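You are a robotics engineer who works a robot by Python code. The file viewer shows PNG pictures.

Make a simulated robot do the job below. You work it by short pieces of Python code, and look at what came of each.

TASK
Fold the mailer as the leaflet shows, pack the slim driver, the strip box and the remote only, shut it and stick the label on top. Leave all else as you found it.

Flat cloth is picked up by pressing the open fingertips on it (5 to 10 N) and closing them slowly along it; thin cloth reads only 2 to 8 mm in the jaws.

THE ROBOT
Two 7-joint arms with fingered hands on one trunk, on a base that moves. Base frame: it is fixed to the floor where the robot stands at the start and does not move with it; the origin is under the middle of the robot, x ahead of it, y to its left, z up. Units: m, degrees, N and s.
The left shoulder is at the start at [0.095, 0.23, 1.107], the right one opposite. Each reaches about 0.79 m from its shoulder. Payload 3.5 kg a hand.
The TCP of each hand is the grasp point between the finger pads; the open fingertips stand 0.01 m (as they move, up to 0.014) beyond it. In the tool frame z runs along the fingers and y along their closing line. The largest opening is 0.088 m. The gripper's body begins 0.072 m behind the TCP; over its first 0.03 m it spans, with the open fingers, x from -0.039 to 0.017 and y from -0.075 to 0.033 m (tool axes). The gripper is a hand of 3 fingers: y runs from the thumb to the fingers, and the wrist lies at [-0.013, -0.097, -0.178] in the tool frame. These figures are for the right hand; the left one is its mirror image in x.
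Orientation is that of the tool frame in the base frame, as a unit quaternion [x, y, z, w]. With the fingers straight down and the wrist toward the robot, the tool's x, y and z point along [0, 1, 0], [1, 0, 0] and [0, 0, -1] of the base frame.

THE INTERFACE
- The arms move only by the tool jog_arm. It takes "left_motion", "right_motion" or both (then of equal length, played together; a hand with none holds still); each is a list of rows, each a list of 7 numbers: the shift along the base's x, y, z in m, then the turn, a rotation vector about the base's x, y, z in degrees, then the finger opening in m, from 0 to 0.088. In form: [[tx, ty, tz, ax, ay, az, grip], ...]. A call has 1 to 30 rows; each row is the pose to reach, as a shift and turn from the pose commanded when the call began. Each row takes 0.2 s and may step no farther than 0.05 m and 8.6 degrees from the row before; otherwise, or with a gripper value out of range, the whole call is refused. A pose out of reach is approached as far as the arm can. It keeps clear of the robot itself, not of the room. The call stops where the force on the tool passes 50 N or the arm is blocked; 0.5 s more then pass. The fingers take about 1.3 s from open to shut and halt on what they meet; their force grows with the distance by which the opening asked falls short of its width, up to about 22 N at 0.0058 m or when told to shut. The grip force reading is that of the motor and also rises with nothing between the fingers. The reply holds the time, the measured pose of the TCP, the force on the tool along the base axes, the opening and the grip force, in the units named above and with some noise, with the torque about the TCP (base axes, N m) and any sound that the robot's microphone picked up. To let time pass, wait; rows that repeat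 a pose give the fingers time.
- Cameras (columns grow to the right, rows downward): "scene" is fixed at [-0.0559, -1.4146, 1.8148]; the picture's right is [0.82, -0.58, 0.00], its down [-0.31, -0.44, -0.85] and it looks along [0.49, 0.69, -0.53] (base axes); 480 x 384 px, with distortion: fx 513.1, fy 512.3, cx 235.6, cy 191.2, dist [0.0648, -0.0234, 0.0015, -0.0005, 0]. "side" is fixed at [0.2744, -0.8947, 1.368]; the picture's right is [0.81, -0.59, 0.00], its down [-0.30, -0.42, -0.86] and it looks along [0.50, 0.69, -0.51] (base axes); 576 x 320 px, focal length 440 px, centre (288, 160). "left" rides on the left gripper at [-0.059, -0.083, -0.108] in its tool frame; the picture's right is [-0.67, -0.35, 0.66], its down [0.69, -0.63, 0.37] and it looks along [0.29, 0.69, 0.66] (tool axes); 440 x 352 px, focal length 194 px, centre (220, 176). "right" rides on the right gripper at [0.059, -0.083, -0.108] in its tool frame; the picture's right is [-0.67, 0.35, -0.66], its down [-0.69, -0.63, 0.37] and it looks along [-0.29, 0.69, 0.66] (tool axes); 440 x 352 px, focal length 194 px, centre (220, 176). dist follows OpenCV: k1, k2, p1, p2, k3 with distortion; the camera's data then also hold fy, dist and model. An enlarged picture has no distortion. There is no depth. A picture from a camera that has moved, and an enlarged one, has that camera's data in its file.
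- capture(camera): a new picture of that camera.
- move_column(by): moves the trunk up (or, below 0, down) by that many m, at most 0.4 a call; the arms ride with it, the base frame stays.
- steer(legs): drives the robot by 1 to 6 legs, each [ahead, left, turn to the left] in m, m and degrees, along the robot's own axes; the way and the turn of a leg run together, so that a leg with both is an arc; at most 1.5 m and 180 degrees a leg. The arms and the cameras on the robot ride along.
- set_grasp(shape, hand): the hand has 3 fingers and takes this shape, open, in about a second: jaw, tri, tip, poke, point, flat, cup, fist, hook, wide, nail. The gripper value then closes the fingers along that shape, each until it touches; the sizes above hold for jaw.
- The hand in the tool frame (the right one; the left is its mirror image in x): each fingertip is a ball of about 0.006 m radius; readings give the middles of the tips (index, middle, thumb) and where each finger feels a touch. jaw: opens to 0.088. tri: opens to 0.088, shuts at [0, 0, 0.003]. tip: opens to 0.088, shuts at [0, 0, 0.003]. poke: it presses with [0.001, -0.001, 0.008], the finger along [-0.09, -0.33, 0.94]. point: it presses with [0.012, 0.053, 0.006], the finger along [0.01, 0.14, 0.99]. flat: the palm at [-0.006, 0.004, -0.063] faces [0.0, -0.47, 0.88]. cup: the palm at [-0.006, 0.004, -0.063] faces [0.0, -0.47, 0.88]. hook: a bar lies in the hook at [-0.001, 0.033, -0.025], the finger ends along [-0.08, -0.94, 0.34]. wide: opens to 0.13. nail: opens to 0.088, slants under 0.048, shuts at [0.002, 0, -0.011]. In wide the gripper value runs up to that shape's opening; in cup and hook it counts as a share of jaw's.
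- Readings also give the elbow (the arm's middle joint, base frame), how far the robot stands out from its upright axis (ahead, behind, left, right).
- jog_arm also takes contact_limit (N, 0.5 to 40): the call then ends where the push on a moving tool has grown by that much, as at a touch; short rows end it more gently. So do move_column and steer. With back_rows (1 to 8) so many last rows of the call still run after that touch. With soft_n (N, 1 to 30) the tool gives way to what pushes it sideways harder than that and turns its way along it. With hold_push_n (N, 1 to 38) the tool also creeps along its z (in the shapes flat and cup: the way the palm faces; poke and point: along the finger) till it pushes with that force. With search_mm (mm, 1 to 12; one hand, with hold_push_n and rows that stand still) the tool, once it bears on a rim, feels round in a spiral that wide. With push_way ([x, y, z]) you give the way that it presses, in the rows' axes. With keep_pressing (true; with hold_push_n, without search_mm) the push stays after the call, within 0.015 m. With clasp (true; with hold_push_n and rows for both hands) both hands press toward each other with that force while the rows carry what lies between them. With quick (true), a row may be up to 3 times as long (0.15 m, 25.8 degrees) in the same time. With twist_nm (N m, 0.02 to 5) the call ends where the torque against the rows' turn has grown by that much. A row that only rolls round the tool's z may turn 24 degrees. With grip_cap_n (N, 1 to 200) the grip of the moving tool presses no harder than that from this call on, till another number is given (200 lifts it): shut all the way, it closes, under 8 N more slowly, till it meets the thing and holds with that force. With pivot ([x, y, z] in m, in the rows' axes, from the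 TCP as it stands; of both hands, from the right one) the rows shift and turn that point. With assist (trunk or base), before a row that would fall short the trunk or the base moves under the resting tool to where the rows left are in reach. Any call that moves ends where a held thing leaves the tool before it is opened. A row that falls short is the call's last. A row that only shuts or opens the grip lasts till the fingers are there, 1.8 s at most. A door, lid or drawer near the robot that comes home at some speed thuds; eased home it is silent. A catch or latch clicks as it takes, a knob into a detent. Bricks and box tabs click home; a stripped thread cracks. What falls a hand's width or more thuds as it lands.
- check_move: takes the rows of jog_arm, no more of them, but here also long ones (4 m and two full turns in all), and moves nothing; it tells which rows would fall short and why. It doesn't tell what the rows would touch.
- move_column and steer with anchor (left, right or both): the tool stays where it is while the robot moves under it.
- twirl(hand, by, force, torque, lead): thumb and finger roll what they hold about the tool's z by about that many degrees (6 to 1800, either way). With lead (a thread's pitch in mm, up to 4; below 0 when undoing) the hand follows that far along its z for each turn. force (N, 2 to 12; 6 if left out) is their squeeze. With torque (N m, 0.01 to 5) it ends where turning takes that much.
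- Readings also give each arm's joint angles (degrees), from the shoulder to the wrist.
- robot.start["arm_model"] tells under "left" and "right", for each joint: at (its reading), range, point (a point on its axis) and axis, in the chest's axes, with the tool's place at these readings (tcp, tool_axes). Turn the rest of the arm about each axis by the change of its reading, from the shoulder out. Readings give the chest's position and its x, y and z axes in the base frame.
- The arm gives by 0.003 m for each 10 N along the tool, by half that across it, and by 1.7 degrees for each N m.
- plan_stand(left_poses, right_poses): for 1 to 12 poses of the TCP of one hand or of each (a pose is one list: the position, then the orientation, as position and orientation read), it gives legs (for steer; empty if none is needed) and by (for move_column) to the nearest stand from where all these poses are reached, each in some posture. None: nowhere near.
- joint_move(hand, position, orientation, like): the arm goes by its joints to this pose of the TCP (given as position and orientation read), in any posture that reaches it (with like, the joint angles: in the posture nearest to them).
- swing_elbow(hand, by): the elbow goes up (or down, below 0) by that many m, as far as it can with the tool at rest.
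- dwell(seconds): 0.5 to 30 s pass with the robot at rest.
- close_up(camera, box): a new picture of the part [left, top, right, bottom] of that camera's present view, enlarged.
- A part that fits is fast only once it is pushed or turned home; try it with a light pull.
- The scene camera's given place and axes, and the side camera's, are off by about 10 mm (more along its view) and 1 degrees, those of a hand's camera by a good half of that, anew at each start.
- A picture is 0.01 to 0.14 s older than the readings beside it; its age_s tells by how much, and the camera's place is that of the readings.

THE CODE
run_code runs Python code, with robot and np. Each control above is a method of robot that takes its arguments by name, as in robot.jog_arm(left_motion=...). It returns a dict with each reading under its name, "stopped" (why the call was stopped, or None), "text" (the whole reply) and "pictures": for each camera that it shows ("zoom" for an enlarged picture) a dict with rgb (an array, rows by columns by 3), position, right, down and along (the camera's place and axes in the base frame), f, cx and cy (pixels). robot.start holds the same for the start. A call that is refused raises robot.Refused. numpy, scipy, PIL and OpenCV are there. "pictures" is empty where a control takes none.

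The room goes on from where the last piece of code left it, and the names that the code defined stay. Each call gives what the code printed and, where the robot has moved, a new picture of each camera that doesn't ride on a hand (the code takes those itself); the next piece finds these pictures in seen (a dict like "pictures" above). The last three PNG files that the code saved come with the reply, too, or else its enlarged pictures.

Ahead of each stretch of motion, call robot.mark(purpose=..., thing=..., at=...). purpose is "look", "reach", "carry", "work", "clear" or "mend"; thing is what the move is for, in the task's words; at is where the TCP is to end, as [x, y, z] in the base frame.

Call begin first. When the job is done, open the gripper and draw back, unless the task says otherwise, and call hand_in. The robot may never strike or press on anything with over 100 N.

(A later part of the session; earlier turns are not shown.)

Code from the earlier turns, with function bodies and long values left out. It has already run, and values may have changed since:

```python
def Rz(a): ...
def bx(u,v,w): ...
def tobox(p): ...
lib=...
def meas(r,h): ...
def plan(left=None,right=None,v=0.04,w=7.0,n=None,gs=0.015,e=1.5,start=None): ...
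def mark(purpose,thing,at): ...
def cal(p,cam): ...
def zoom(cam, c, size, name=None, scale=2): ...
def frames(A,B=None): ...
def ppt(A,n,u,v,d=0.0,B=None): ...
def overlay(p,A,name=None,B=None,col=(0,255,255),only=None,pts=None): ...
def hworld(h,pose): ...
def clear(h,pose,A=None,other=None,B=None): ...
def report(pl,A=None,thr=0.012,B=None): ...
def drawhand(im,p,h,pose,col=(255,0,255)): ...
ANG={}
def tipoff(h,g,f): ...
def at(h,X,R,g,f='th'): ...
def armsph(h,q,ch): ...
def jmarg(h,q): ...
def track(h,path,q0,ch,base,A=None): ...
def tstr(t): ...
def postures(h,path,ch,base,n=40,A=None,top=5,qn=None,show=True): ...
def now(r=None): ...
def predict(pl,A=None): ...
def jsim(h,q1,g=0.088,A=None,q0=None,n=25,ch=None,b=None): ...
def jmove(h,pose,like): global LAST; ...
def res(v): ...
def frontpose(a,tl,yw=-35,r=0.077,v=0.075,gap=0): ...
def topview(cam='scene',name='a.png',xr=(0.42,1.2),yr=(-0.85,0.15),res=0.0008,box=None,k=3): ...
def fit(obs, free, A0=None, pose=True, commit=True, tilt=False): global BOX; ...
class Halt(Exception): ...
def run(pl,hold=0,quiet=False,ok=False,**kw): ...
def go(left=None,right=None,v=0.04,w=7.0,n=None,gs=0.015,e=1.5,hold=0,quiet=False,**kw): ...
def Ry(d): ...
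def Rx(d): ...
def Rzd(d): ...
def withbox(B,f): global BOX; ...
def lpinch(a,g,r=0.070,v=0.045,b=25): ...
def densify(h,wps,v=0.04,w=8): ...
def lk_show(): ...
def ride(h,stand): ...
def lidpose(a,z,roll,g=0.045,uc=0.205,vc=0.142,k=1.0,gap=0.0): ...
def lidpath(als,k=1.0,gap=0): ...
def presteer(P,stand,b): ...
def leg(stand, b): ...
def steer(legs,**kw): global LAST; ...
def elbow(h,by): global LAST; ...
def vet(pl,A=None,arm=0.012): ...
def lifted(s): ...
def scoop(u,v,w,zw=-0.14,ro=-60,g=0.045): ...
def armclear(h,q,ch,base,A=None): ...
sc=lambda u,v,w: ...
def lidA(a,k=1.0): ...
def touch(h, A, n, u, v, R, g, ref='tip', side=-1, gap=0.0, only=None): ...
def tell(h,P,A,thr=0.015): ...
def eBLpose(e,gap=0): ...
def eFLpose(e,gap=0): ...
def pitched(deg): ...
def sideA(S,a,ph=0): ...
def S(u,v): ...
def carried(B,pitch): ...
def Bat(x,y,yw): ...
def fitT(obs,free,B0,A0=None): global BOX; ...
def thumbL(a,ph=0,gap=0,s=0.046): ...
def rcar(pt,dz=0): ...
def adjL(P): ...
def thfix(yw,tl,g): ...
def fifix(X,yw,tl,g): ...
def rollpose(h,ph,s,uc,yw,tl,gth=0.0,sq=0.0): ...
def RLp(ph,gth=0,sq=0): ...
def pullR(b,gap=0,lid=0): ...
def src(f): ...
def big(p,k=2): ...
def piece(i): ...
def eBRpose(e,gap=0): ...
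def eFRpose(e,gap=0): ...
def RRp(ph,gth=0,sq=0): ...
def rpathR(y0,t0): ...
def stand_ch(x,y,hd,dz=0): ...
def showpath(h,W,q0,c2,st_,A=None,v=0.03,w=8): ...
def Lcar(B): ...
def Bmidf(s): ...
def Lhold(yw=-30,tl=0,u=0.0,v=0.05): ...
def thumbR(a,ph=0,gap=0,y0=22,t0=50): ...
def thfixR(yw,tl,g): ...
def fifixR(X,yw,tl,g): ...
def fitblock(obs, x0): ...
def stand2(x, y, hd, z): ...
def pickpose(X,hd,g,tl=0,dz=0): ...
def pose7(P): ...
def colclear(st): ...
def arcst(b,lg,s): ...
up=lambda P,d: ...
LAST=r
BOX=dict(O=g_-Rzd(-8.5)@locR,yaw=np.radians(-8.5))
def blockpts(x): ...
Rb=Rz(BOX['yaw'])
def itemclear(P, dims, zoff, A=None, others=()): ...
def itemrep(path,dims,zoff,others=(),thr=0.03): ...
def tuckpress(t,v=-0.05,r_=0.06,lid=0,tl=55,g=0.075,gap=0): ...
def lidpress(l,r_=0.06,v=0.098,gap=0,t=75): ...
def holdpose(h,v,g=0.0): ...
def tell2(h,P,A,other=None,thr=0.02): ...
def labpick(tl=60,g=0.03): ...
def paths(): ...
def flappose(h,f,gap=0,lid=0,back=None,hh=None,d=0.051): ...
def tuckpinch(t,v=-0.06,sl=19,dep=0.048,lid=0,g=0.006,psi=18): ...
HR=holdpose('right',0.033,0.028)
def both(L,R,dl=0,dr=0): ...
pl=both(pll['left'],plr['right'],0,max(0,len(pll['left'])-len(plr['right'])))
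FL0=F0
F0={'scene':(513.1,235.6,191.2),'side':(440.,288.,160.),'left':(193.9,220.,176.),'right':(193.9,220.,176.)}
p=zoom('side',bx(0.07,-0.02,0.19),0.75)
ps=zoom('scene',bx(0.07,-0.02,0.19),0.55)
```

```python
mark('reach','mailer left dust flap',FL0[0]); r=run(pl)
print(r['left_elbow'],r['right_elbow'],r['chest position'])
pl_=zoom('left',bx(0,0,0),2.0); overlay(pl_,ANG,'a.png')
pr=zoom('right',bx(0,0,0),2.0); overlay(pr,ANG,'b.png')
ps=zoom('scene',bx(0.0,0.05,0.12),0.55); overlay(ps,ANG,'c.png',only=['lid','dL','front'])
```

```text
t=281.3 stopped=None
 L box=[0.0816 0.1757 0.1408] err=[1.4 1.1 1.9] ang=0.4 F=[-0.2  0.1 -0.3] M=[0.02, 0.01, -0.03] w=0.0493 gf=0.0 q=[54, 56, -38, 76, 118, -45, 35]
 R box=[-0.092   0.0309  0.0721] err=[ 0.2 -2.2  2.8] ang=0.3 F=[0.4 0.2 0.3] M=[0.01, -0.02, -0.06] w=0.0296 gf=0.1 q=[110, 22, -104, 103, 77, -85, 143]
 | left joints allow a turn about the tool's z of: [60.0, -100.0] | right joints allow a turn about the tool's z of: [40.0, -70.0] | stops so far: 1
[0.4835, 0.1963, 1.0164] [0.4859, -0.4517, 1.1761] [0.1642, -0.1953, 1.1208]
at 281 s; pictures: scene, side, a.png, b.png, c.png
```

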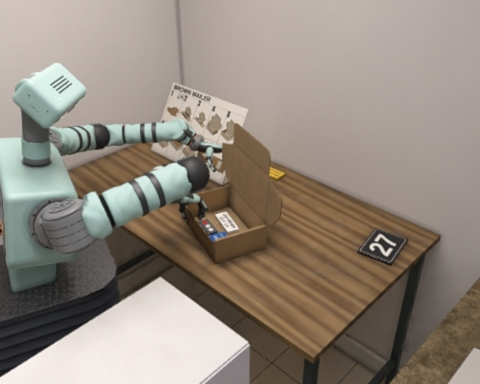

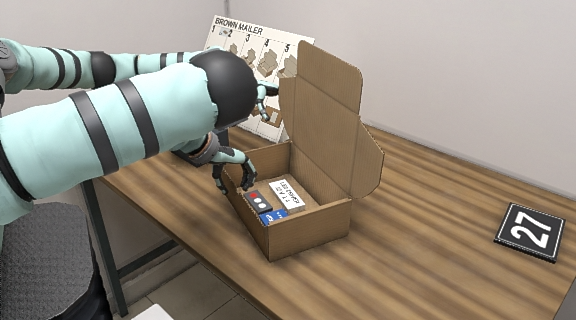

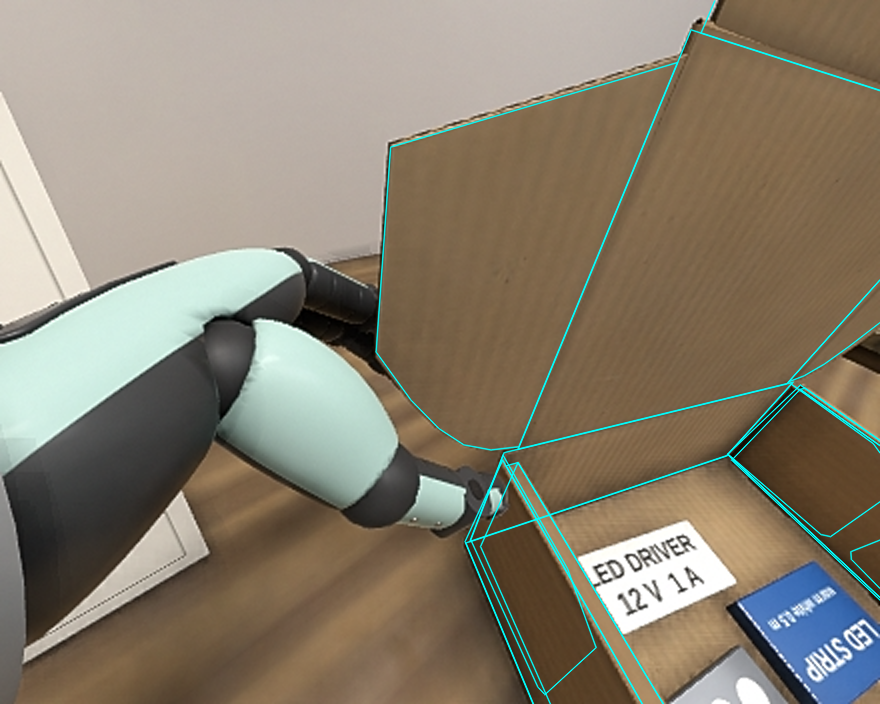

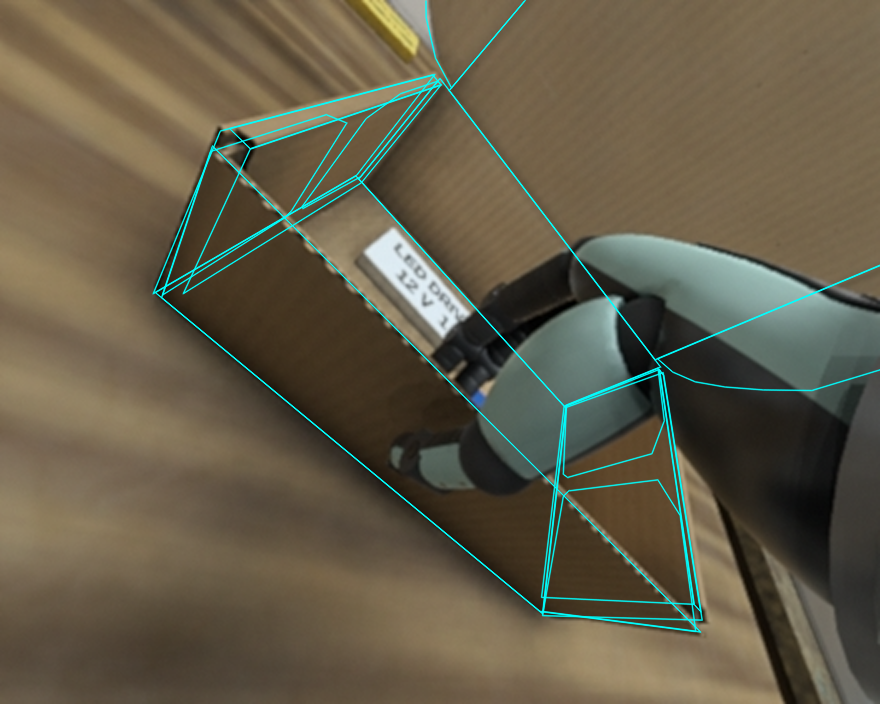

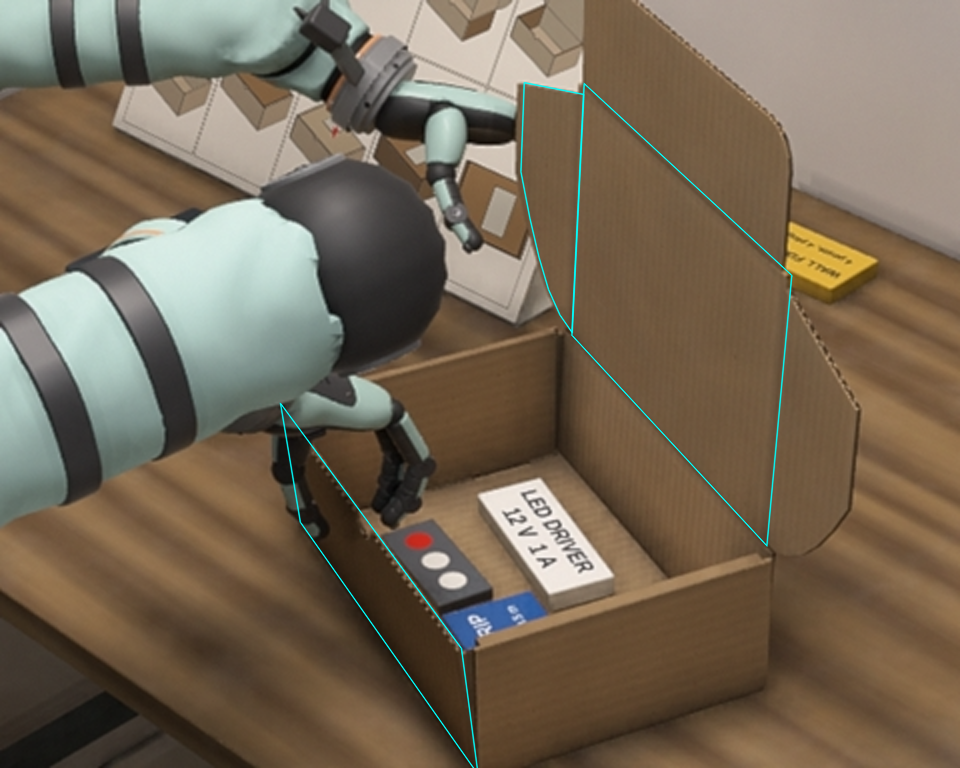

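```python
import inspect,re
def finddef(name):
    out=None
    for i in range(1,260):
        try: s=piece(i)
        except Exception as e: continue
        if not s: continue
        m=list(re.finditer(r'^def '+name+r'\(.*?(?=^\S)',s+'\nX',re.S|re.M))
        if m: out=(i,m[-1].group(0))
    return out
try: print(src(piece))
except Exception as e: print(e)
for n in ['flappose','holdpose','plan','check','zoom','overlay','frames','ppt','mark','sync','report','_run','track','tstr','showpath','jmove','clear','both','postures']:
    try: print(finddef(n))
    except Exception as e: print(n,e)
```

```text
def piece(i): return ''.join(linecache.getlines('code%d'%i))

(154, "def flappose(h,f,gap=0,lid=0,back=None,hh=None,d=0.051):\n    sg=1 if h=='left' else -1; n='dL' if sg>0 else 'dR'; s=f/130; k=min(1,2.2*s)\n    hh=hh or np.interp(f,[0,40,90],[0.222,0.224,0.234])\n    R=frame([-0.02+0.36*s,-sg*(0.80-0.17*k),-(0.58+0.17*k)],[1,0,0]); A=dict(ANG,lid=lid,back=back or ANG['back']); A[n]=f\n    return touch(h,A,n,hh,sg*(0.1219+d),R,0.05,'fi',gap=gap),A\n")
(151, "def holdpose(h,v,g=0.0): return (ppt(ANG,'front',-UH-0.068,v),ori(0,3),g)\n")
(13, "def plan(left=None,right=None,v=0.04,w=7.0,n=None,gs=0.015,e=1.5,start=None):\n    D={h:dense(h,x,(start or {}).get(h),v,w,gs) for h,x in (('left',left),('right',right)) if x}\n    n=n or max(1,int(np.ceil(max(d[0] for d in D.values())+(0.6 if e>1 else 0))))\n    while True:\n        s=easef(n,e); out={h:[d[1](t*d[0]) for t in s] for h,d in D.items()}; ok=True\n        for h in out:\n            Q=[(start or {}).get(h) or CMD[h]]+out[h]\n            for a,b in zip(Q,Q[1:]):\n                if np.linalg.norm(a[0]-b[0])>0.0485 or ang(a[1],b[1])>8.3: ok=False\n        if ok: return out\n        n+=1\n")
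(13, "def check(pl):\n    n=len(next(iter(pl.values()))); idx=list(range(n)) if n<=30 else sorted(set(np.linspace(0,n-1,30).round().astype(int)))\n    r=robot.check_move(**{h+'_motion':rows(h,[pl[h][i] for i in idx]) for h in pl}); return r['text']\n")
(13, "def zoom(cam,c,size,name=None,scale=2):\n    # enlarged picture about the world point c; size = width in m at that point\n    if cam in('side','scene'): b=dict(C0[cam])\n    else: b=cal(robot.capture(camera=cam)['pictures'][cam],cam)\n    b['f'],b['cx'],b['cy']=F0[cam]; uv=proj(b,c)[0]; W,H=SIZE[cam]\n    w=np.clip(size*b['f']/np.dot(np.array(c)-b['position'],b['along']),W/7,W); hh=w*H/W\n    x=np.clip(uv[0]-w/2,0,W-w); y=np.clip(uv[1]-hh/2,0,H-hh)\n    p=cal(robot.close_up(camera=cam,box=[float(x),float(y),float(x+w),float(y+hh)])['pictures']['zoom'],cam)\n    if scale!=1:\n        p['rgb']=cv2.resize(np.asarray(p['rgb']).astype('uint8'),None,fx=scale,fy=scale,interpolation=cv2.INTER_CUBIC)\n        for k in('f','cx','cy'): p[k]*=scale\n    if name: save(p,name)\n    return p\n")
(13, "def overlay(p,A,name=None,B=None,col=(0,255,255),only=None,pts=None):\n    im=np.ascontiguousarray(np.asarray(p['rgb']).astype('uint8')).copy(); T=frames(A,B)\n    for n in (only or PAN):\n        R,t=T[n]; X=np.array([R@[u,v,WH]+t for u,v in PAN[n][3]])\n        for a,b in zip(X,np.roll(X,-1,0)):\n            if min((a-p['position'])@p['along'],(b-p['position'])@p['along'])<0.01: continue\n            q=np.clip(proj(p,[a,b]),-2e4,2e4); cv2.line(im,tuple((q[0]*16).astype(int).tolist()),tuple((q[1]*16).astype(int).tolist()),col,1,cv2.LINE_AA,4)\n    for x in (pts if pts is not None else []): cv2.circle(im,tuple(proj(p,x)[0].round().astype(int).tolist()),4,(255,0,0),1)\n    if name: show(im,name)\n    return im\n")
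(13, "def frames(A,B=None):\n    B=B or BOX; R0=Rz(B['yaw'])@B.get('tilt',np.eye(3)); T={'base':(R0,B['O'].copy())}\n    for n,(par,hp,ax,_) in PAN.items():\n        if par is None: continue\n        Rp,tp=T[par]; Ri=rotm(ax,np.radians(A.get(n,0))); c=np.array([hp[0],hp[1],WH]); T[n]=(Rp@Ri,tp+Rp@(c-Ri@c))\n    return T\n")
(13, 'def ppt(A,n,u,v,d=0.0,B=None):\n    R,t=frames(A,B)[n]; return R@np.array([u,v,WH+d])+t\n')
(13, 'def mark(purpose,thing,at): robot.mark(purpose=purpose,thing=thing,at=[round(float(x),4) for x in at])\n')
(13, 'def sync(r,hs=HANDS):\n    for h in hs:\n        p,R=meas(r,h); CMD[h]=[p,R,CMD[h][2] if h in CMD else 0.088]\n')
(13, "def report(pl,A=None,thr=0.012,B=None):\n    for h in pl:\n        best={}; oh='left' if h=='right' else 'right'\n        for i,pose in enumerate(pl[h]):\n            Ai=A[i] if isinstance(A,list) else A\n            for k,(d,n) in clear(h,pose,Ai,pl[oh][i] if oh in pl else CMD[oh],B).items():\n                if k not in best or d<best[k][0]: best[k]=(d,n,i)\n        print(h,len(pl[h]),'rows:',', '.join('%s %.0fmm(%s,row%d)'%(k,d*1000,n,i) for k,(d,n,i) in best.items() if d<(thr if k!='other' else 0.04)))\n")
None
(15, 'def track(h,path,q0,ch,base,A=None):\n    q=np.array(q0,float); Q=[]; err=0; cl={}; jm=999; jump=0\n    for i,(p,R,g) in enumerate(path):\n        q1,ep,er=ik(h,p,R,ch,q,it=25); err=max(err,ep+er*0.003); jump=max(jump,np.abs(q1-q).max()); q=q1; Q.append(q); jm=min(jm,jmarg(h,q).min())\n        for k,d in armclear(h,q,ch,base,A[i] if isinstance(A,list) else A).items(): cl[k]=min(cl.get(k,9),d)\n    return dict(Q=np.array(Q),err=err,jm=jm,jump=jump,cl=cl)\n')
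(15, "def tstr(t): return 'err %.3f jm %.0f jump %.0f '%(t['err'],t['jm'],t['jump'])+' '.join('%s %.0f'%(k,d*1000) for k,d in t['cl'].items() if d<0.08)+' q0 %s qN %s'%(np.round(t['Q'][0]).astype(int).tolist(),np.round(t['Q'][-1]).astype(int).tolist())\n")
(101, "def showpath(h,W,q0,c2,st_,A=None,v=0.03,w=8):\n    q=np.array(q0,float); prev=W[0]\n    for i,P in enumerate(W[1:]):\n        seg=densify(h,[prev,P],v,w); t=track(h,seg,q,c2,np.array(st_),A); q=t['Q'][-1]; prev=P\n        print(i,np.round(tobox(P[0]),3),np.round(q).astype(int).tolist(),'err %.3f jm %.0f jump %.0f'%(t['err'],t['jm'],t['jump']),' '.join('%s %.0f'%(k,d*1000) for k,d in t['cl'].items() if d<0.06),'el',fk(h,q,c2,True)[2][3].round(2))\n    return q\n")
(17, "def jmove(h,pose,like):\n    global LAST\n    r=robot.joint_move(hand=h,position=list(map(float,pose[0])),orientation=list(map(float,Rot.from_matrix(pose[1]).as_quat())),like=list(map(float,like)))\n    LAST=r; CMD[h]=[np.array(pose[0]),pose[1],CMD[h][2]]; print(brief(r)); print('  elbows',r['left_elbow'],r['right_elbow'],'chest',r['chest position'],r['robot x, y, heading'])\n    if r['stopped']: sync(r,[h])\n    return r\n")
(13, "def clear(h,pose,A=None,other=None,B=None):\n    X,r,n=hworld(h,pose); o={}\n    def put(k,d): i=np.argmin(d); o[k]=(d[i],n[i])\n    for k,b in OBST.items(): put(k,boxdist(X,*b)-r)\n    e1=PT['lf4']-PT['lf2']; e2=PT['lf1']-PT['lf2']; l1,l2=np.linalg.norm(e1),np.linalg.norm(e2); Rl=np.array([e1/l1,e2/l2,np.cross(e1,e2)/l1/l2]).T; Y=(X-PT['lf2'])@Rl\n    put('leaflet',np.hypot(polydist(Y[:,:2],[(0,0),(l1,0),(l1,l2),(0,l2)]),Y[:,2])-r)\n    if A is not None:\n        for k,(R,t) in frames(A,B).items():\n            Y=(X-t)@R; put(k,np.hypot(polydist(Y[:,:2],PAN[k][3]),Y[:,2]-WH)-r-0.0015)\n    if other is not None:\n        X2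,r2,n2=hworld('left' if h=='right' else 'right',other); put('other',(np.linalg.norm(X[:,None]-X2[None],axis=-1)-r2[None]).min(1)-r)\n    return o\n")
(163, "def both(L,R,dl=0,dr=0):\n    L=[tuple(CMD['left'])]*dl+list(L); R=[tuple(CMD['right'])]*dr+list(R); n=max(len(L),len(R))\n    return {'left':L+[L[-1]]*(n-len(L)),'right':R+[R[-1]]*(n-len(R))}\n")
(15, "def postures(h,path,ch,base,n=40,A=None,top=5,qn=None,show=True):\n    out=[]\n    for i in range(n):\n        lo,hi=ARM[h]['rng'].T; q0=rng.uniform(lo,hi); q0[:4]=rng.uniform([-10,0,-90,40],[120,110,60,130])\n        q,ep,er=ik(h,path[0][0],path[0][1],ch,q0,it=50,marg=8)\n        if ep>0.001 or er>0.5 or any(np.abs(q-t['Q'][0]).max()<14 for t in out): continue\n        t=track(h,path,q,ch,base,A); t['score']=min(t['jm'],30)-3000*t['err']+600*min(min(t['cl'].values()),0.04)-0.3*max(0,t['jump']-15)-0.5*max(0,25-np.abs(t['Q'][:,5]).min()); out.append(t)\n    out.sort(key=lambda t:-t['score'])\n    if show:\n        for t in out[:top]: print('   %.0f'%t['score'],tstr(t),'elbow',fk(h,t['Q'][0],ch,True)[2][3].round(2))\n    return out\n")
at 281 s; pictures: none, as the robot has not moved
```

```python
p=zoom('side',bx(0.02,0,0.15),0.6,'a.png')
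p2=zoom('scene',bx(0.02,0,0.15),0.7,'b.png')
overlay(p,ANG,'c.png')
print(LAST['text'] if 'text' in LAST else LAST.keys())
```

```text
time_s: 281.3
left_position: [0.8124, -0.0973, 0.9208]
left_orientation: [0.68, 0.573, -0.355, 0.289]
left_force: [-0.2, 0.1, -0.3]
left_moment: [0.02, 0.01, -0.03]
left_width: 0.0493
left_gripper_force: 0.0
left_shape: jaw
left_fingertips: [[-0.0055, 0.031, 0.004], [0.0099, 0.03, 0.0028], [-0.0005, -0.0313, 0.0026]]
left_joint angles: [54.5, 56.0, -37.6, 75.6, 117.6, -45.4, 35.1]
left_elbow: [0.4835, 0.1963, 1.0164]
right_position: [0.6179, -0.2126, 0.8521]
right_orientation: [0.762, 0.647, 0.015, 0.019]
right_force: [0.4, 0.2, 0.3]
right_moment: [0.01, -0.02, -0.06]
right_width: 0.0296
right_gripper_force: 0.1
right_shape: jaw
right_fingertips: [[0.0052, 0.0195, 0.003], [-0.0091, 0.0197, 0.0031], [0.0003, -0.0211, 0.0017]]
right_joint angles: [109.8, 21.6, -104.4, 102.6, 77.3, -85.1, 143.0]
right_elbow: [0.4859, -0.4517, 1.1761]
left joints allow a turn about the tool's z of: [60.0, -100.0]
right joints allow a turn about the tool's z of: [40.0, -70.0]
trunk travel left (down, up): [-0.201, 0.254]
robot x, y, heading: [0.136, -0.1954, -9.3]
stands out: [0.708, 0.248, 0.516, 0.298]
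chest position: [0.1642, -0.1953, 1.1208]
chest axes: [[0.9711, -0.1617, -0.1755], [0.164, 0.9865, -0.0014], [0.1733, -0.0275, 0.9845]]
stops so far: 1
at 281 s; pictures: a.png, b.png, c.png
```

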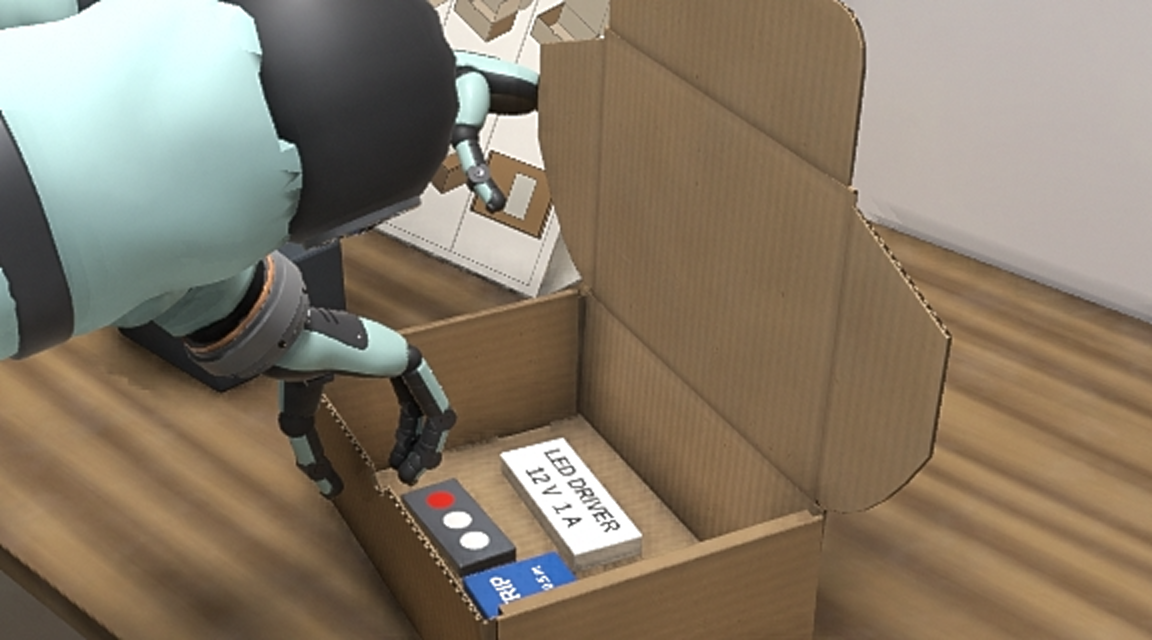

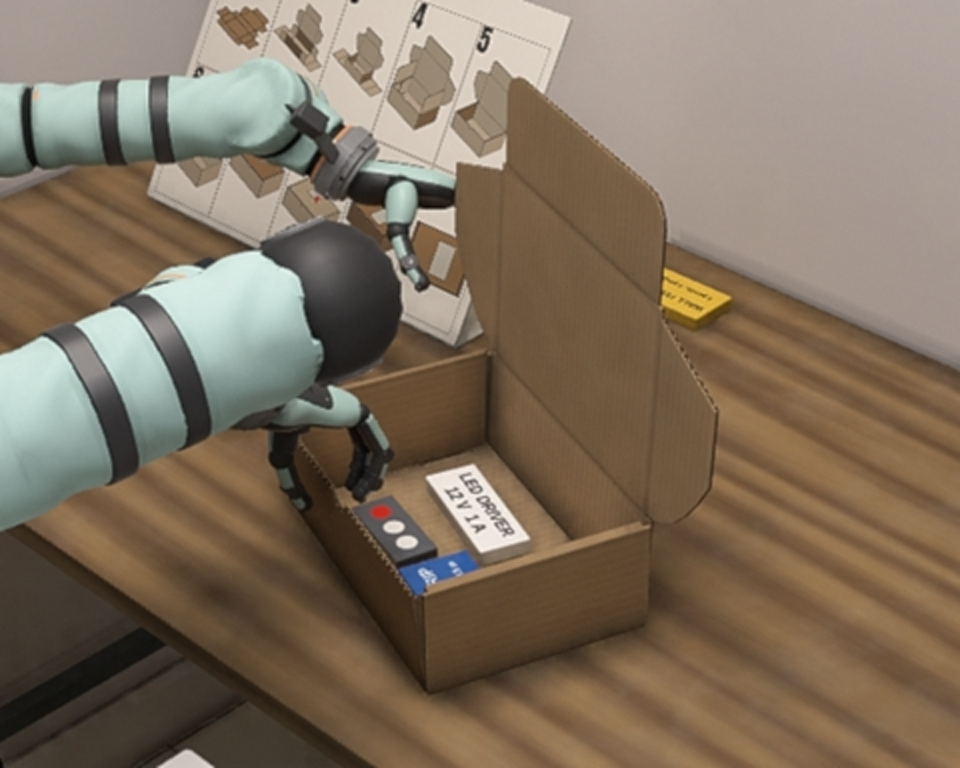

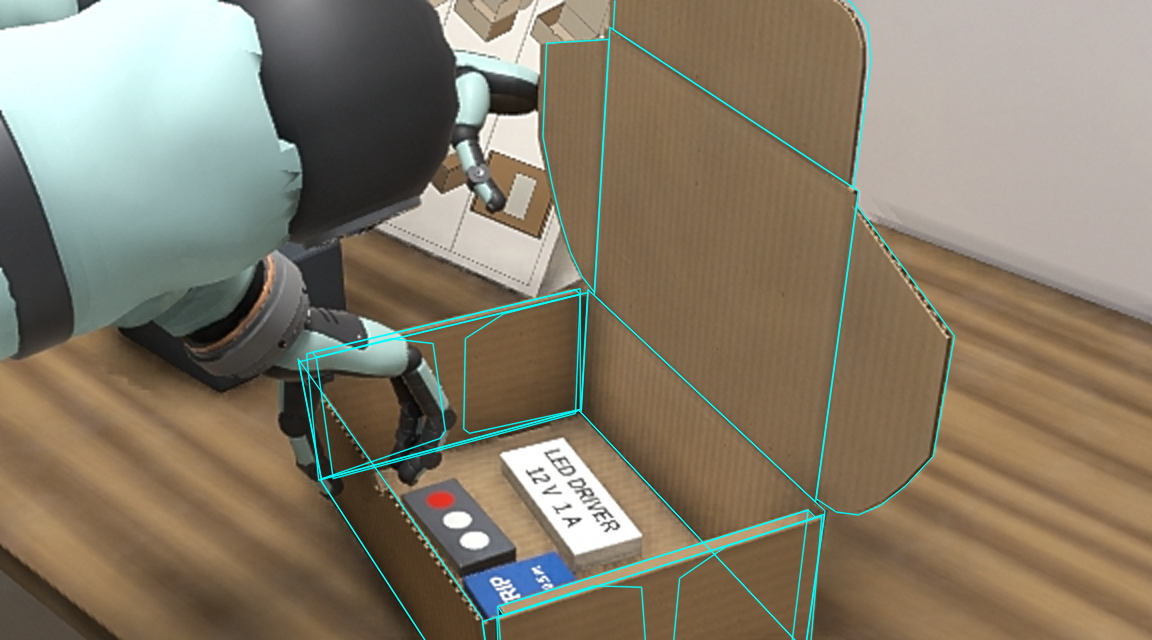

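```python
p,R,_=HR
mark('work','mailer (hold the front wall)',p+Rb@[0.0065,0,0])
r=go(right=[(p,R,0.0)],n=2,grip_cap_n=20)
r=go(right=[(p+Rb@[0.0065,0,0],R,0.0)],n=6,hold_push_n=22,keep_pressing=True)
print(r['right_position'],tobox(np.array(r['right_position'])),r['right_force'],r['right_width'])
pz=zoom('side',bx(0.02,0,0.15),0.6,'a.png')
overlay(pz,dict(ANG,front=90),'b.png')
```

```text
t=283.2 stopped=None
 L box=[0.0817 0.1756 0.1408] err=[1.4 1.  1.9] ang=0.4 F=[ 0.  -0.9  0.5] M=[0.03, -0.03, 0.02] w=0.0493 gf=0.0 q=[55, 56, -38, 76, 118, -45, 35]
 R box=[-0.092   0.0312  0.0716] err=[ 0.2 -1.9  2.3] ang=0.3 F=[0.7 0.  0.8] M=[0.02, -0.05, 0.0] w=0.0076 gf=20.2 q=[110, 22, -104, 102, 77, -85, 143]
 | left_mean force: [0.14, -0.13, -0.2] | right_mean force: [-0.15, 0.06, 0.19] | right_touch: [[0.0052, 0.003, 0.0011], [-0.0091, 0.0023, 0.0018], [0.0008, -0.0012, 0.0005]] | right joints allow a turn about the tool's z of: [40.0, -70.0] | stops so far: 1
t=284.6 stopped=None
 L box=[0.081  0.1769 0.1397] err=[1.  2.4 0.8] ang=0.5 F=[ 0.6 -0.5 -0.7] M=[0.02, 0.03, 0.04] w=0.0493 gf=0.1 q=[55, 56, -38, 75, 118, -46, 35]
 R box=[-0.0867  0.0318  0.0694] err=[-0.8 -1.   0.1] ang=0.2 F=[-4.   1.4 21.6] M=[-0.03, 0.0, 0.02] w=0.0074 gf=20.2 q=[109, 21, -104, 101, 76, -84, 142]
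 | right_still pressing with: 22 | right_touch: [[0.0016, 0.0006, 0.0008], [-0.0096, 0.0011, 0.0012], [0.0001, -0.0022, 0.0]] | right joints allow a turn about the tool's z of: [40.0, -70.0] | stops so far: 1
[0.6233, -0.2125, 0.8494] [-0.0867  0.0318  0.0694] [-4.0, 1.4, 21.6] 0.0074
at 285 s; pictures: scene, side, a.png, b.png
```

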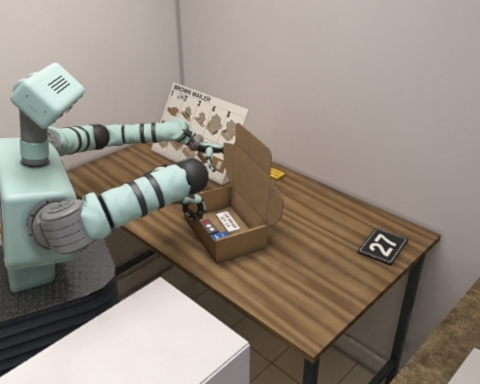

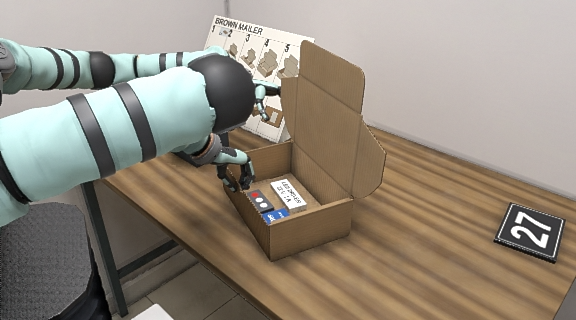

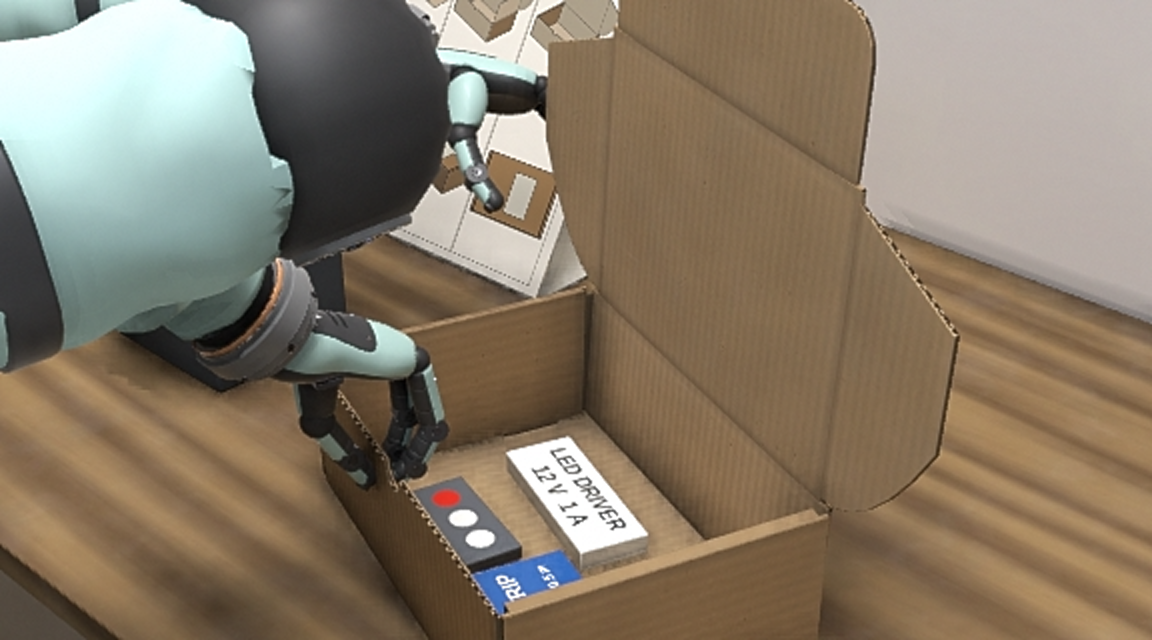

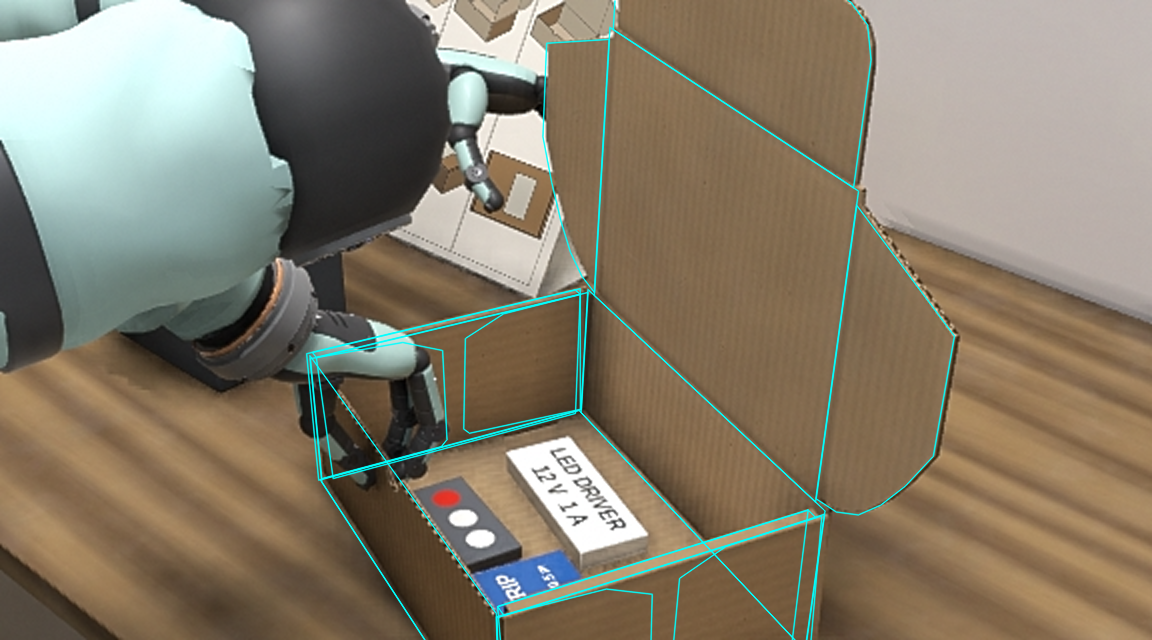

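```python
obs=[(pz,'dR',0.311,-0.202,0,(958,335)),(pz,'dR',0.25,-0.202,0,(939,456)),(pz,'dL',0.311,0.202,0,(551,43)),(pz,'lid',0.346,-0.1225,0,(861,189)),(pz,'oR',0.0885,-0.2225,0,(829,513)),(pz,'oR',-0.0885,-0.2225,0,(505,616)),(pz,'oL',0.0885,0.2225,0,(586,288))]
A_,B_=fit(obs,['back'],commit=False)
print(BOX, tobox(B_['O']))
pw=zoom('side',bx(0.02,0,0.12),0.75)
overlay(pw,dict(A_,front=88),'a.png',B_)
pl_=cal(robot.capture(camera='left')['pictures']['left'],'left')
pp=zoom('left',ppt(A_,'dL',0.24,0.16,B=B_),0.35)
overlay(pp,A_,'b.png',B_,only=['lid','dL','oL','sL','iL','back'])
```

```text
O [ 0.7077 -0.259   0.78  ] yaw -9.2 {'back': np.float64(87.3)} tilt  res mm [0.3 0.5 0.6 0.8 0.6 0.2 0.5]
{'O': array([ 0.7038, -0.2577,  0.78  ]), 'yaw': np.float64(-0.16007384113273704)} [ 0.0041 -0.0006  0.    ]
at 285 s; pictures: a.png, b.png
```

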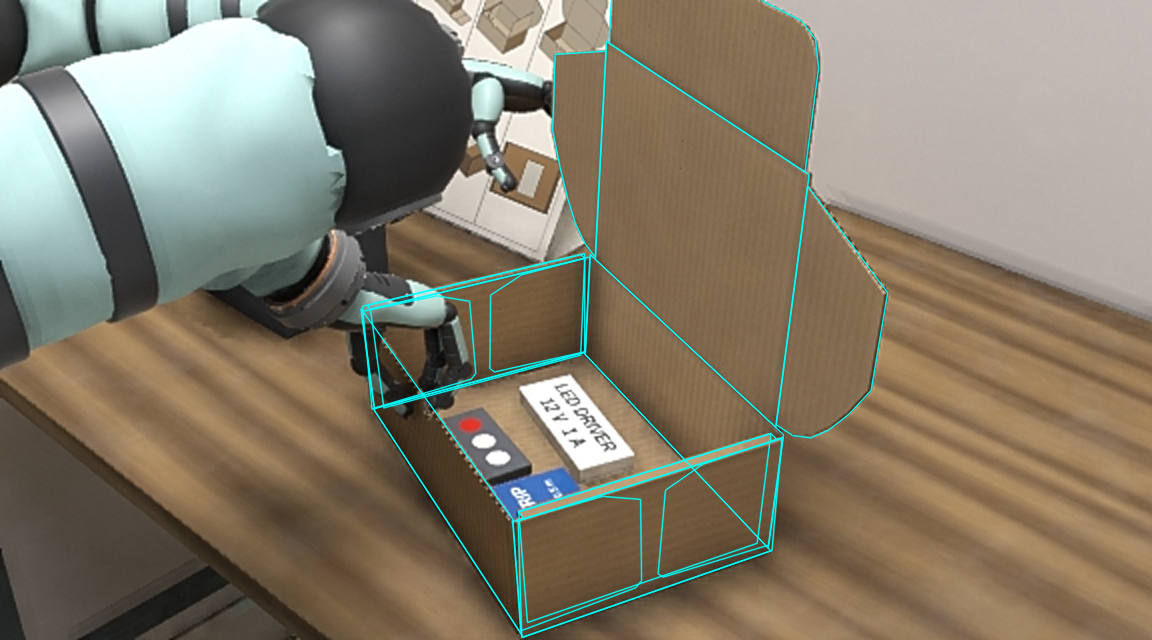

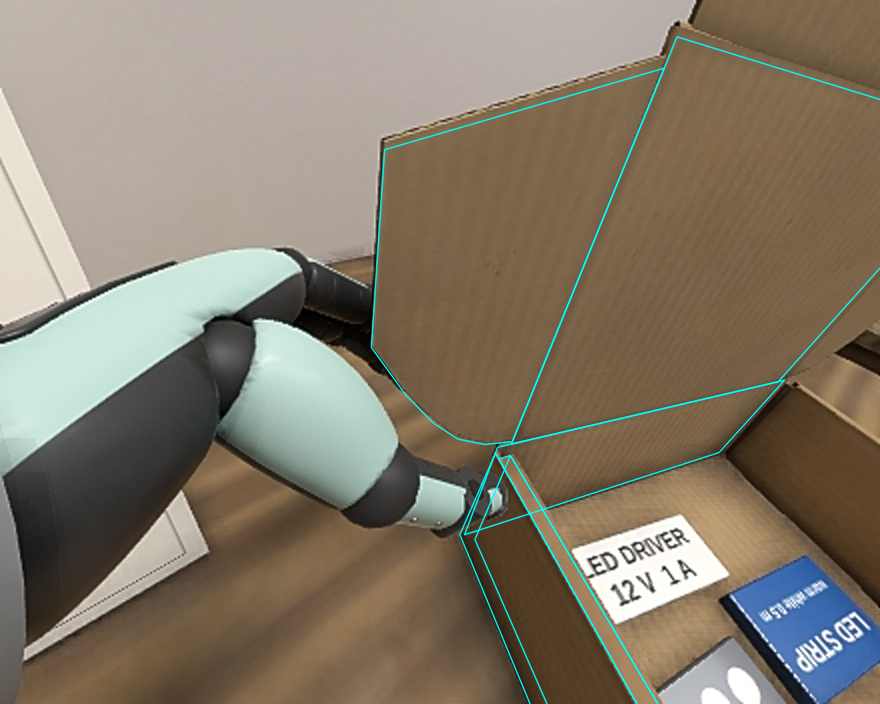

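```python
BOX=B_; ANG.update(A_); ANG['front']=87.0; Rb=Rz(BOX['yaw'])
W=[flappose('left',f)[0] for f in (0,10,20,30,45)]
pl=plan(left=W,v=0.014,w=4)
vet(pl,None)
mark('work','left dust flap',flappose('left',130)[0][0])
r=run(pl)
pz=zoom('side',bx(0.03,0,0.15),0.65,'a.png')
overlay(pz,dict(ANG,dL=45),'b.png')
pp=zoom('left',ppt(dict(ANG,dL=45),'dL',0.24,0.15),0.35)
overlay(pp,dict(ANG,dL=45),'c.png',only=['lid','dL','oL','sL','iL','back'])
```

```text
left 5 rows: dL -8mm(mi,row1)
left err 0.000 jm 47 jump 12  q0 [55, 56, -39, 77, 115, -44, 37] qN [55, 66, -48, 97, 80, -35, 70]
every row is in reach
t=286.1 stopped=None
 L box=[0.0349 0.1655 0.1411] err=[ 0.5  1.3 -0.4] ang=0.3 F=[ 3.2  2.1 -0.3] M=[-0.03, 0.03, 0.05] w=0.0507 gf=0.0 q=[55, 67, -48, 98, 79, -34, 70]
 R box=[-0.0897  0.0321  0.0677] err=[ 0.2 -0.2  4.8] ang=0.2 F=[-3.6  0.1 21. ] M=[-0.02, 0.02, 0.05] w=0.0074 gf=20.0 q=[108, 21, -104, 100, 76, -84, 141]
 | left_touch: [[-0.0054, 0.0273, 0.0037], [0.0082, 0.0262, 0.0052], -] | right_still pressing with: 22 | right_touch: [[0.0019, 0.0013, 0.0011], [-0.0101, 0.0019, 0.0012], [-0.0007, -0.0026, 0.0001]] | left joints allow a turn about the tool's z of: [0.0, -120.0] | stops so far: 1
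at 286 s; pictures: scene, side, a.png, b.png, c.png
```

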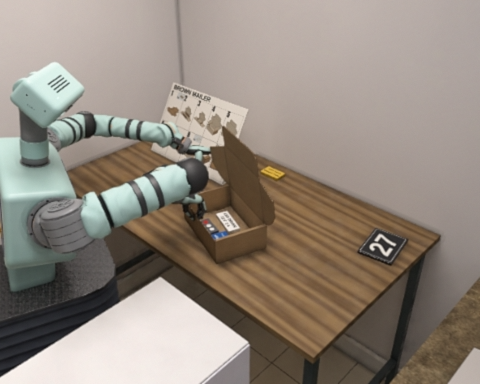

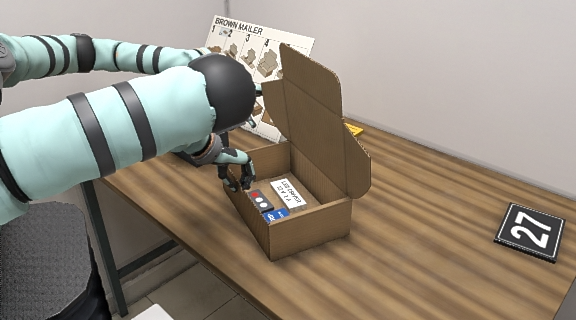

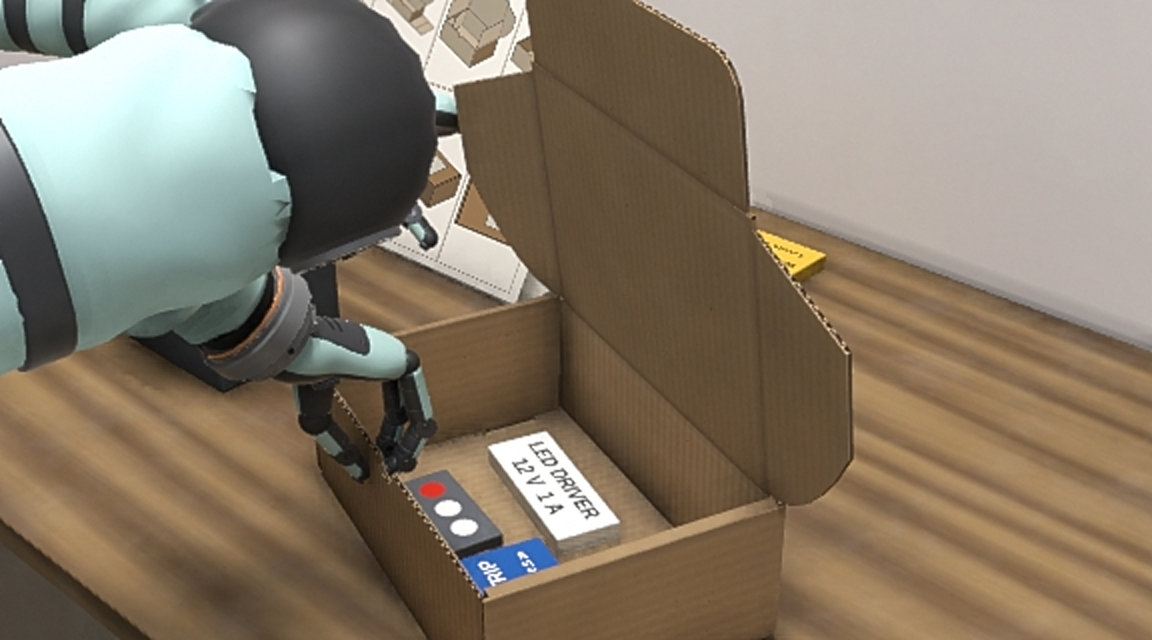

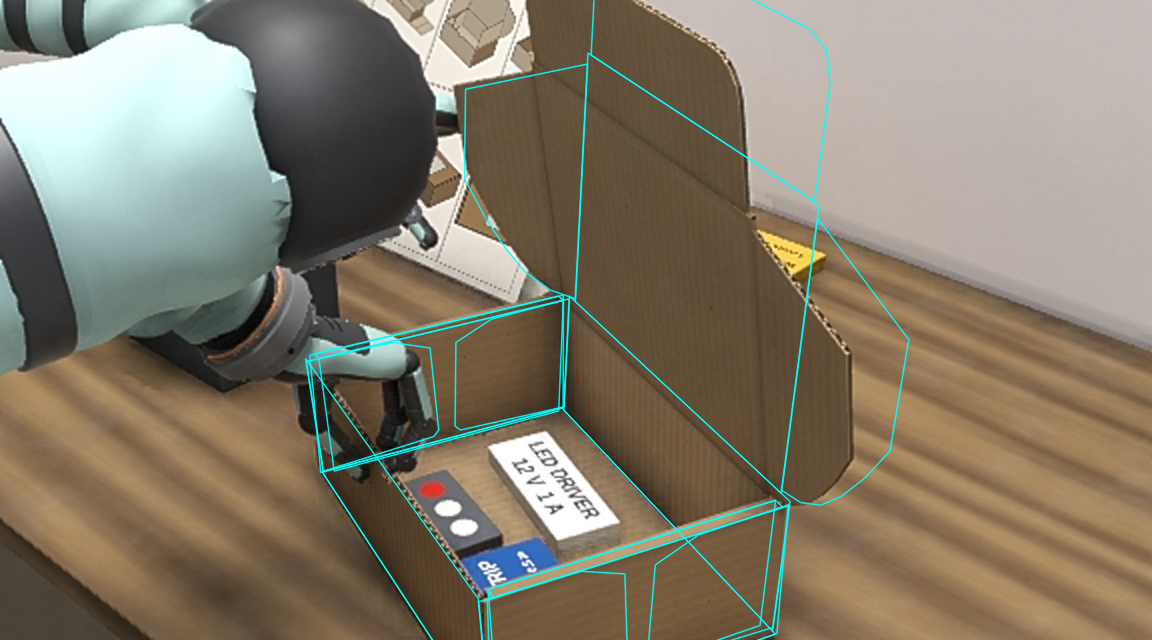

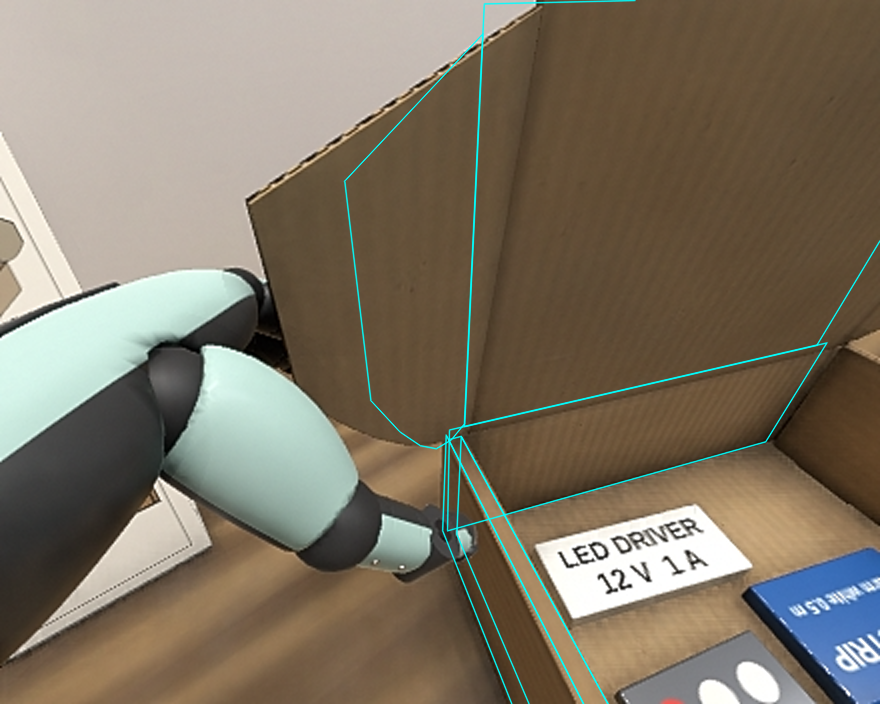

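```python
obs=[(pz,'lid',0.346,-0.1225,0,(752,216)),(pz,'dR',0.311,-0.202,0,(850,351)),(pz,'dR',0.25,-0.202,0,(853,461)),(pz,'dL',0.311,0.202,0,(456,86)),(pz,'back',0.176,-0.125,0,(775,501)),(pz,'oR',-0.0885,-0.2225,0,(486,601)),(pz,'oR',0.0885,-0.2225,0,(786,504)),(pp,'dL',0.311,0.202,0,(247,201)),(pp,'dL',0.339,0.1225,0,(541,8))]
A_,B_=fit(obs,['back','lid','dL'],A0=dict(ANG,dL=25,lid=10,back=91),commit=False)
print(tobox(B_['O']))
overlay(pz,A_,'a.png',B_); overlay(pp,A_,'b.png',B_,only=['lid','dL','oL','sL','iL','back'])
for k in ('left_touch','left_fingertips'):
    print(k,LAST[k])
pL,RL=meas(LAST,'left')
Rp_,tp_=frames(A_,B_)['dL']
for t in LAST['left_touch'][:2]:
    print(((pL+RL@np.array(t))-tp_)@Rp_)
```

```text
O [ 0.7061 -0.2581  0.78  ] yaw -8.8 {'back': np.float64(92.0), 'lid': np.float64(5.2), 'dL': np.float64(13.7)} tilt  res mm [2.2 1.9 0.4 0.6 3.5 0.6 0.3 3.2 5.8]
[-0.0017  0.0007  0.    ]
left_touch [[-0.0054, 0.0273, 0.0037], [0.0082, 0.0262, 0.0052], None]
left_fingertips [[-0.0051, 0.0318, 0.0026], [0.0089, 0.0301, 0.0036], [0.0002, -0.0324, 0.0022]]
[0.2319 0.1615 0.0036]
[0.2215 0.1705 0.0037]
at 286 s; pictures: a.png, b.png
```

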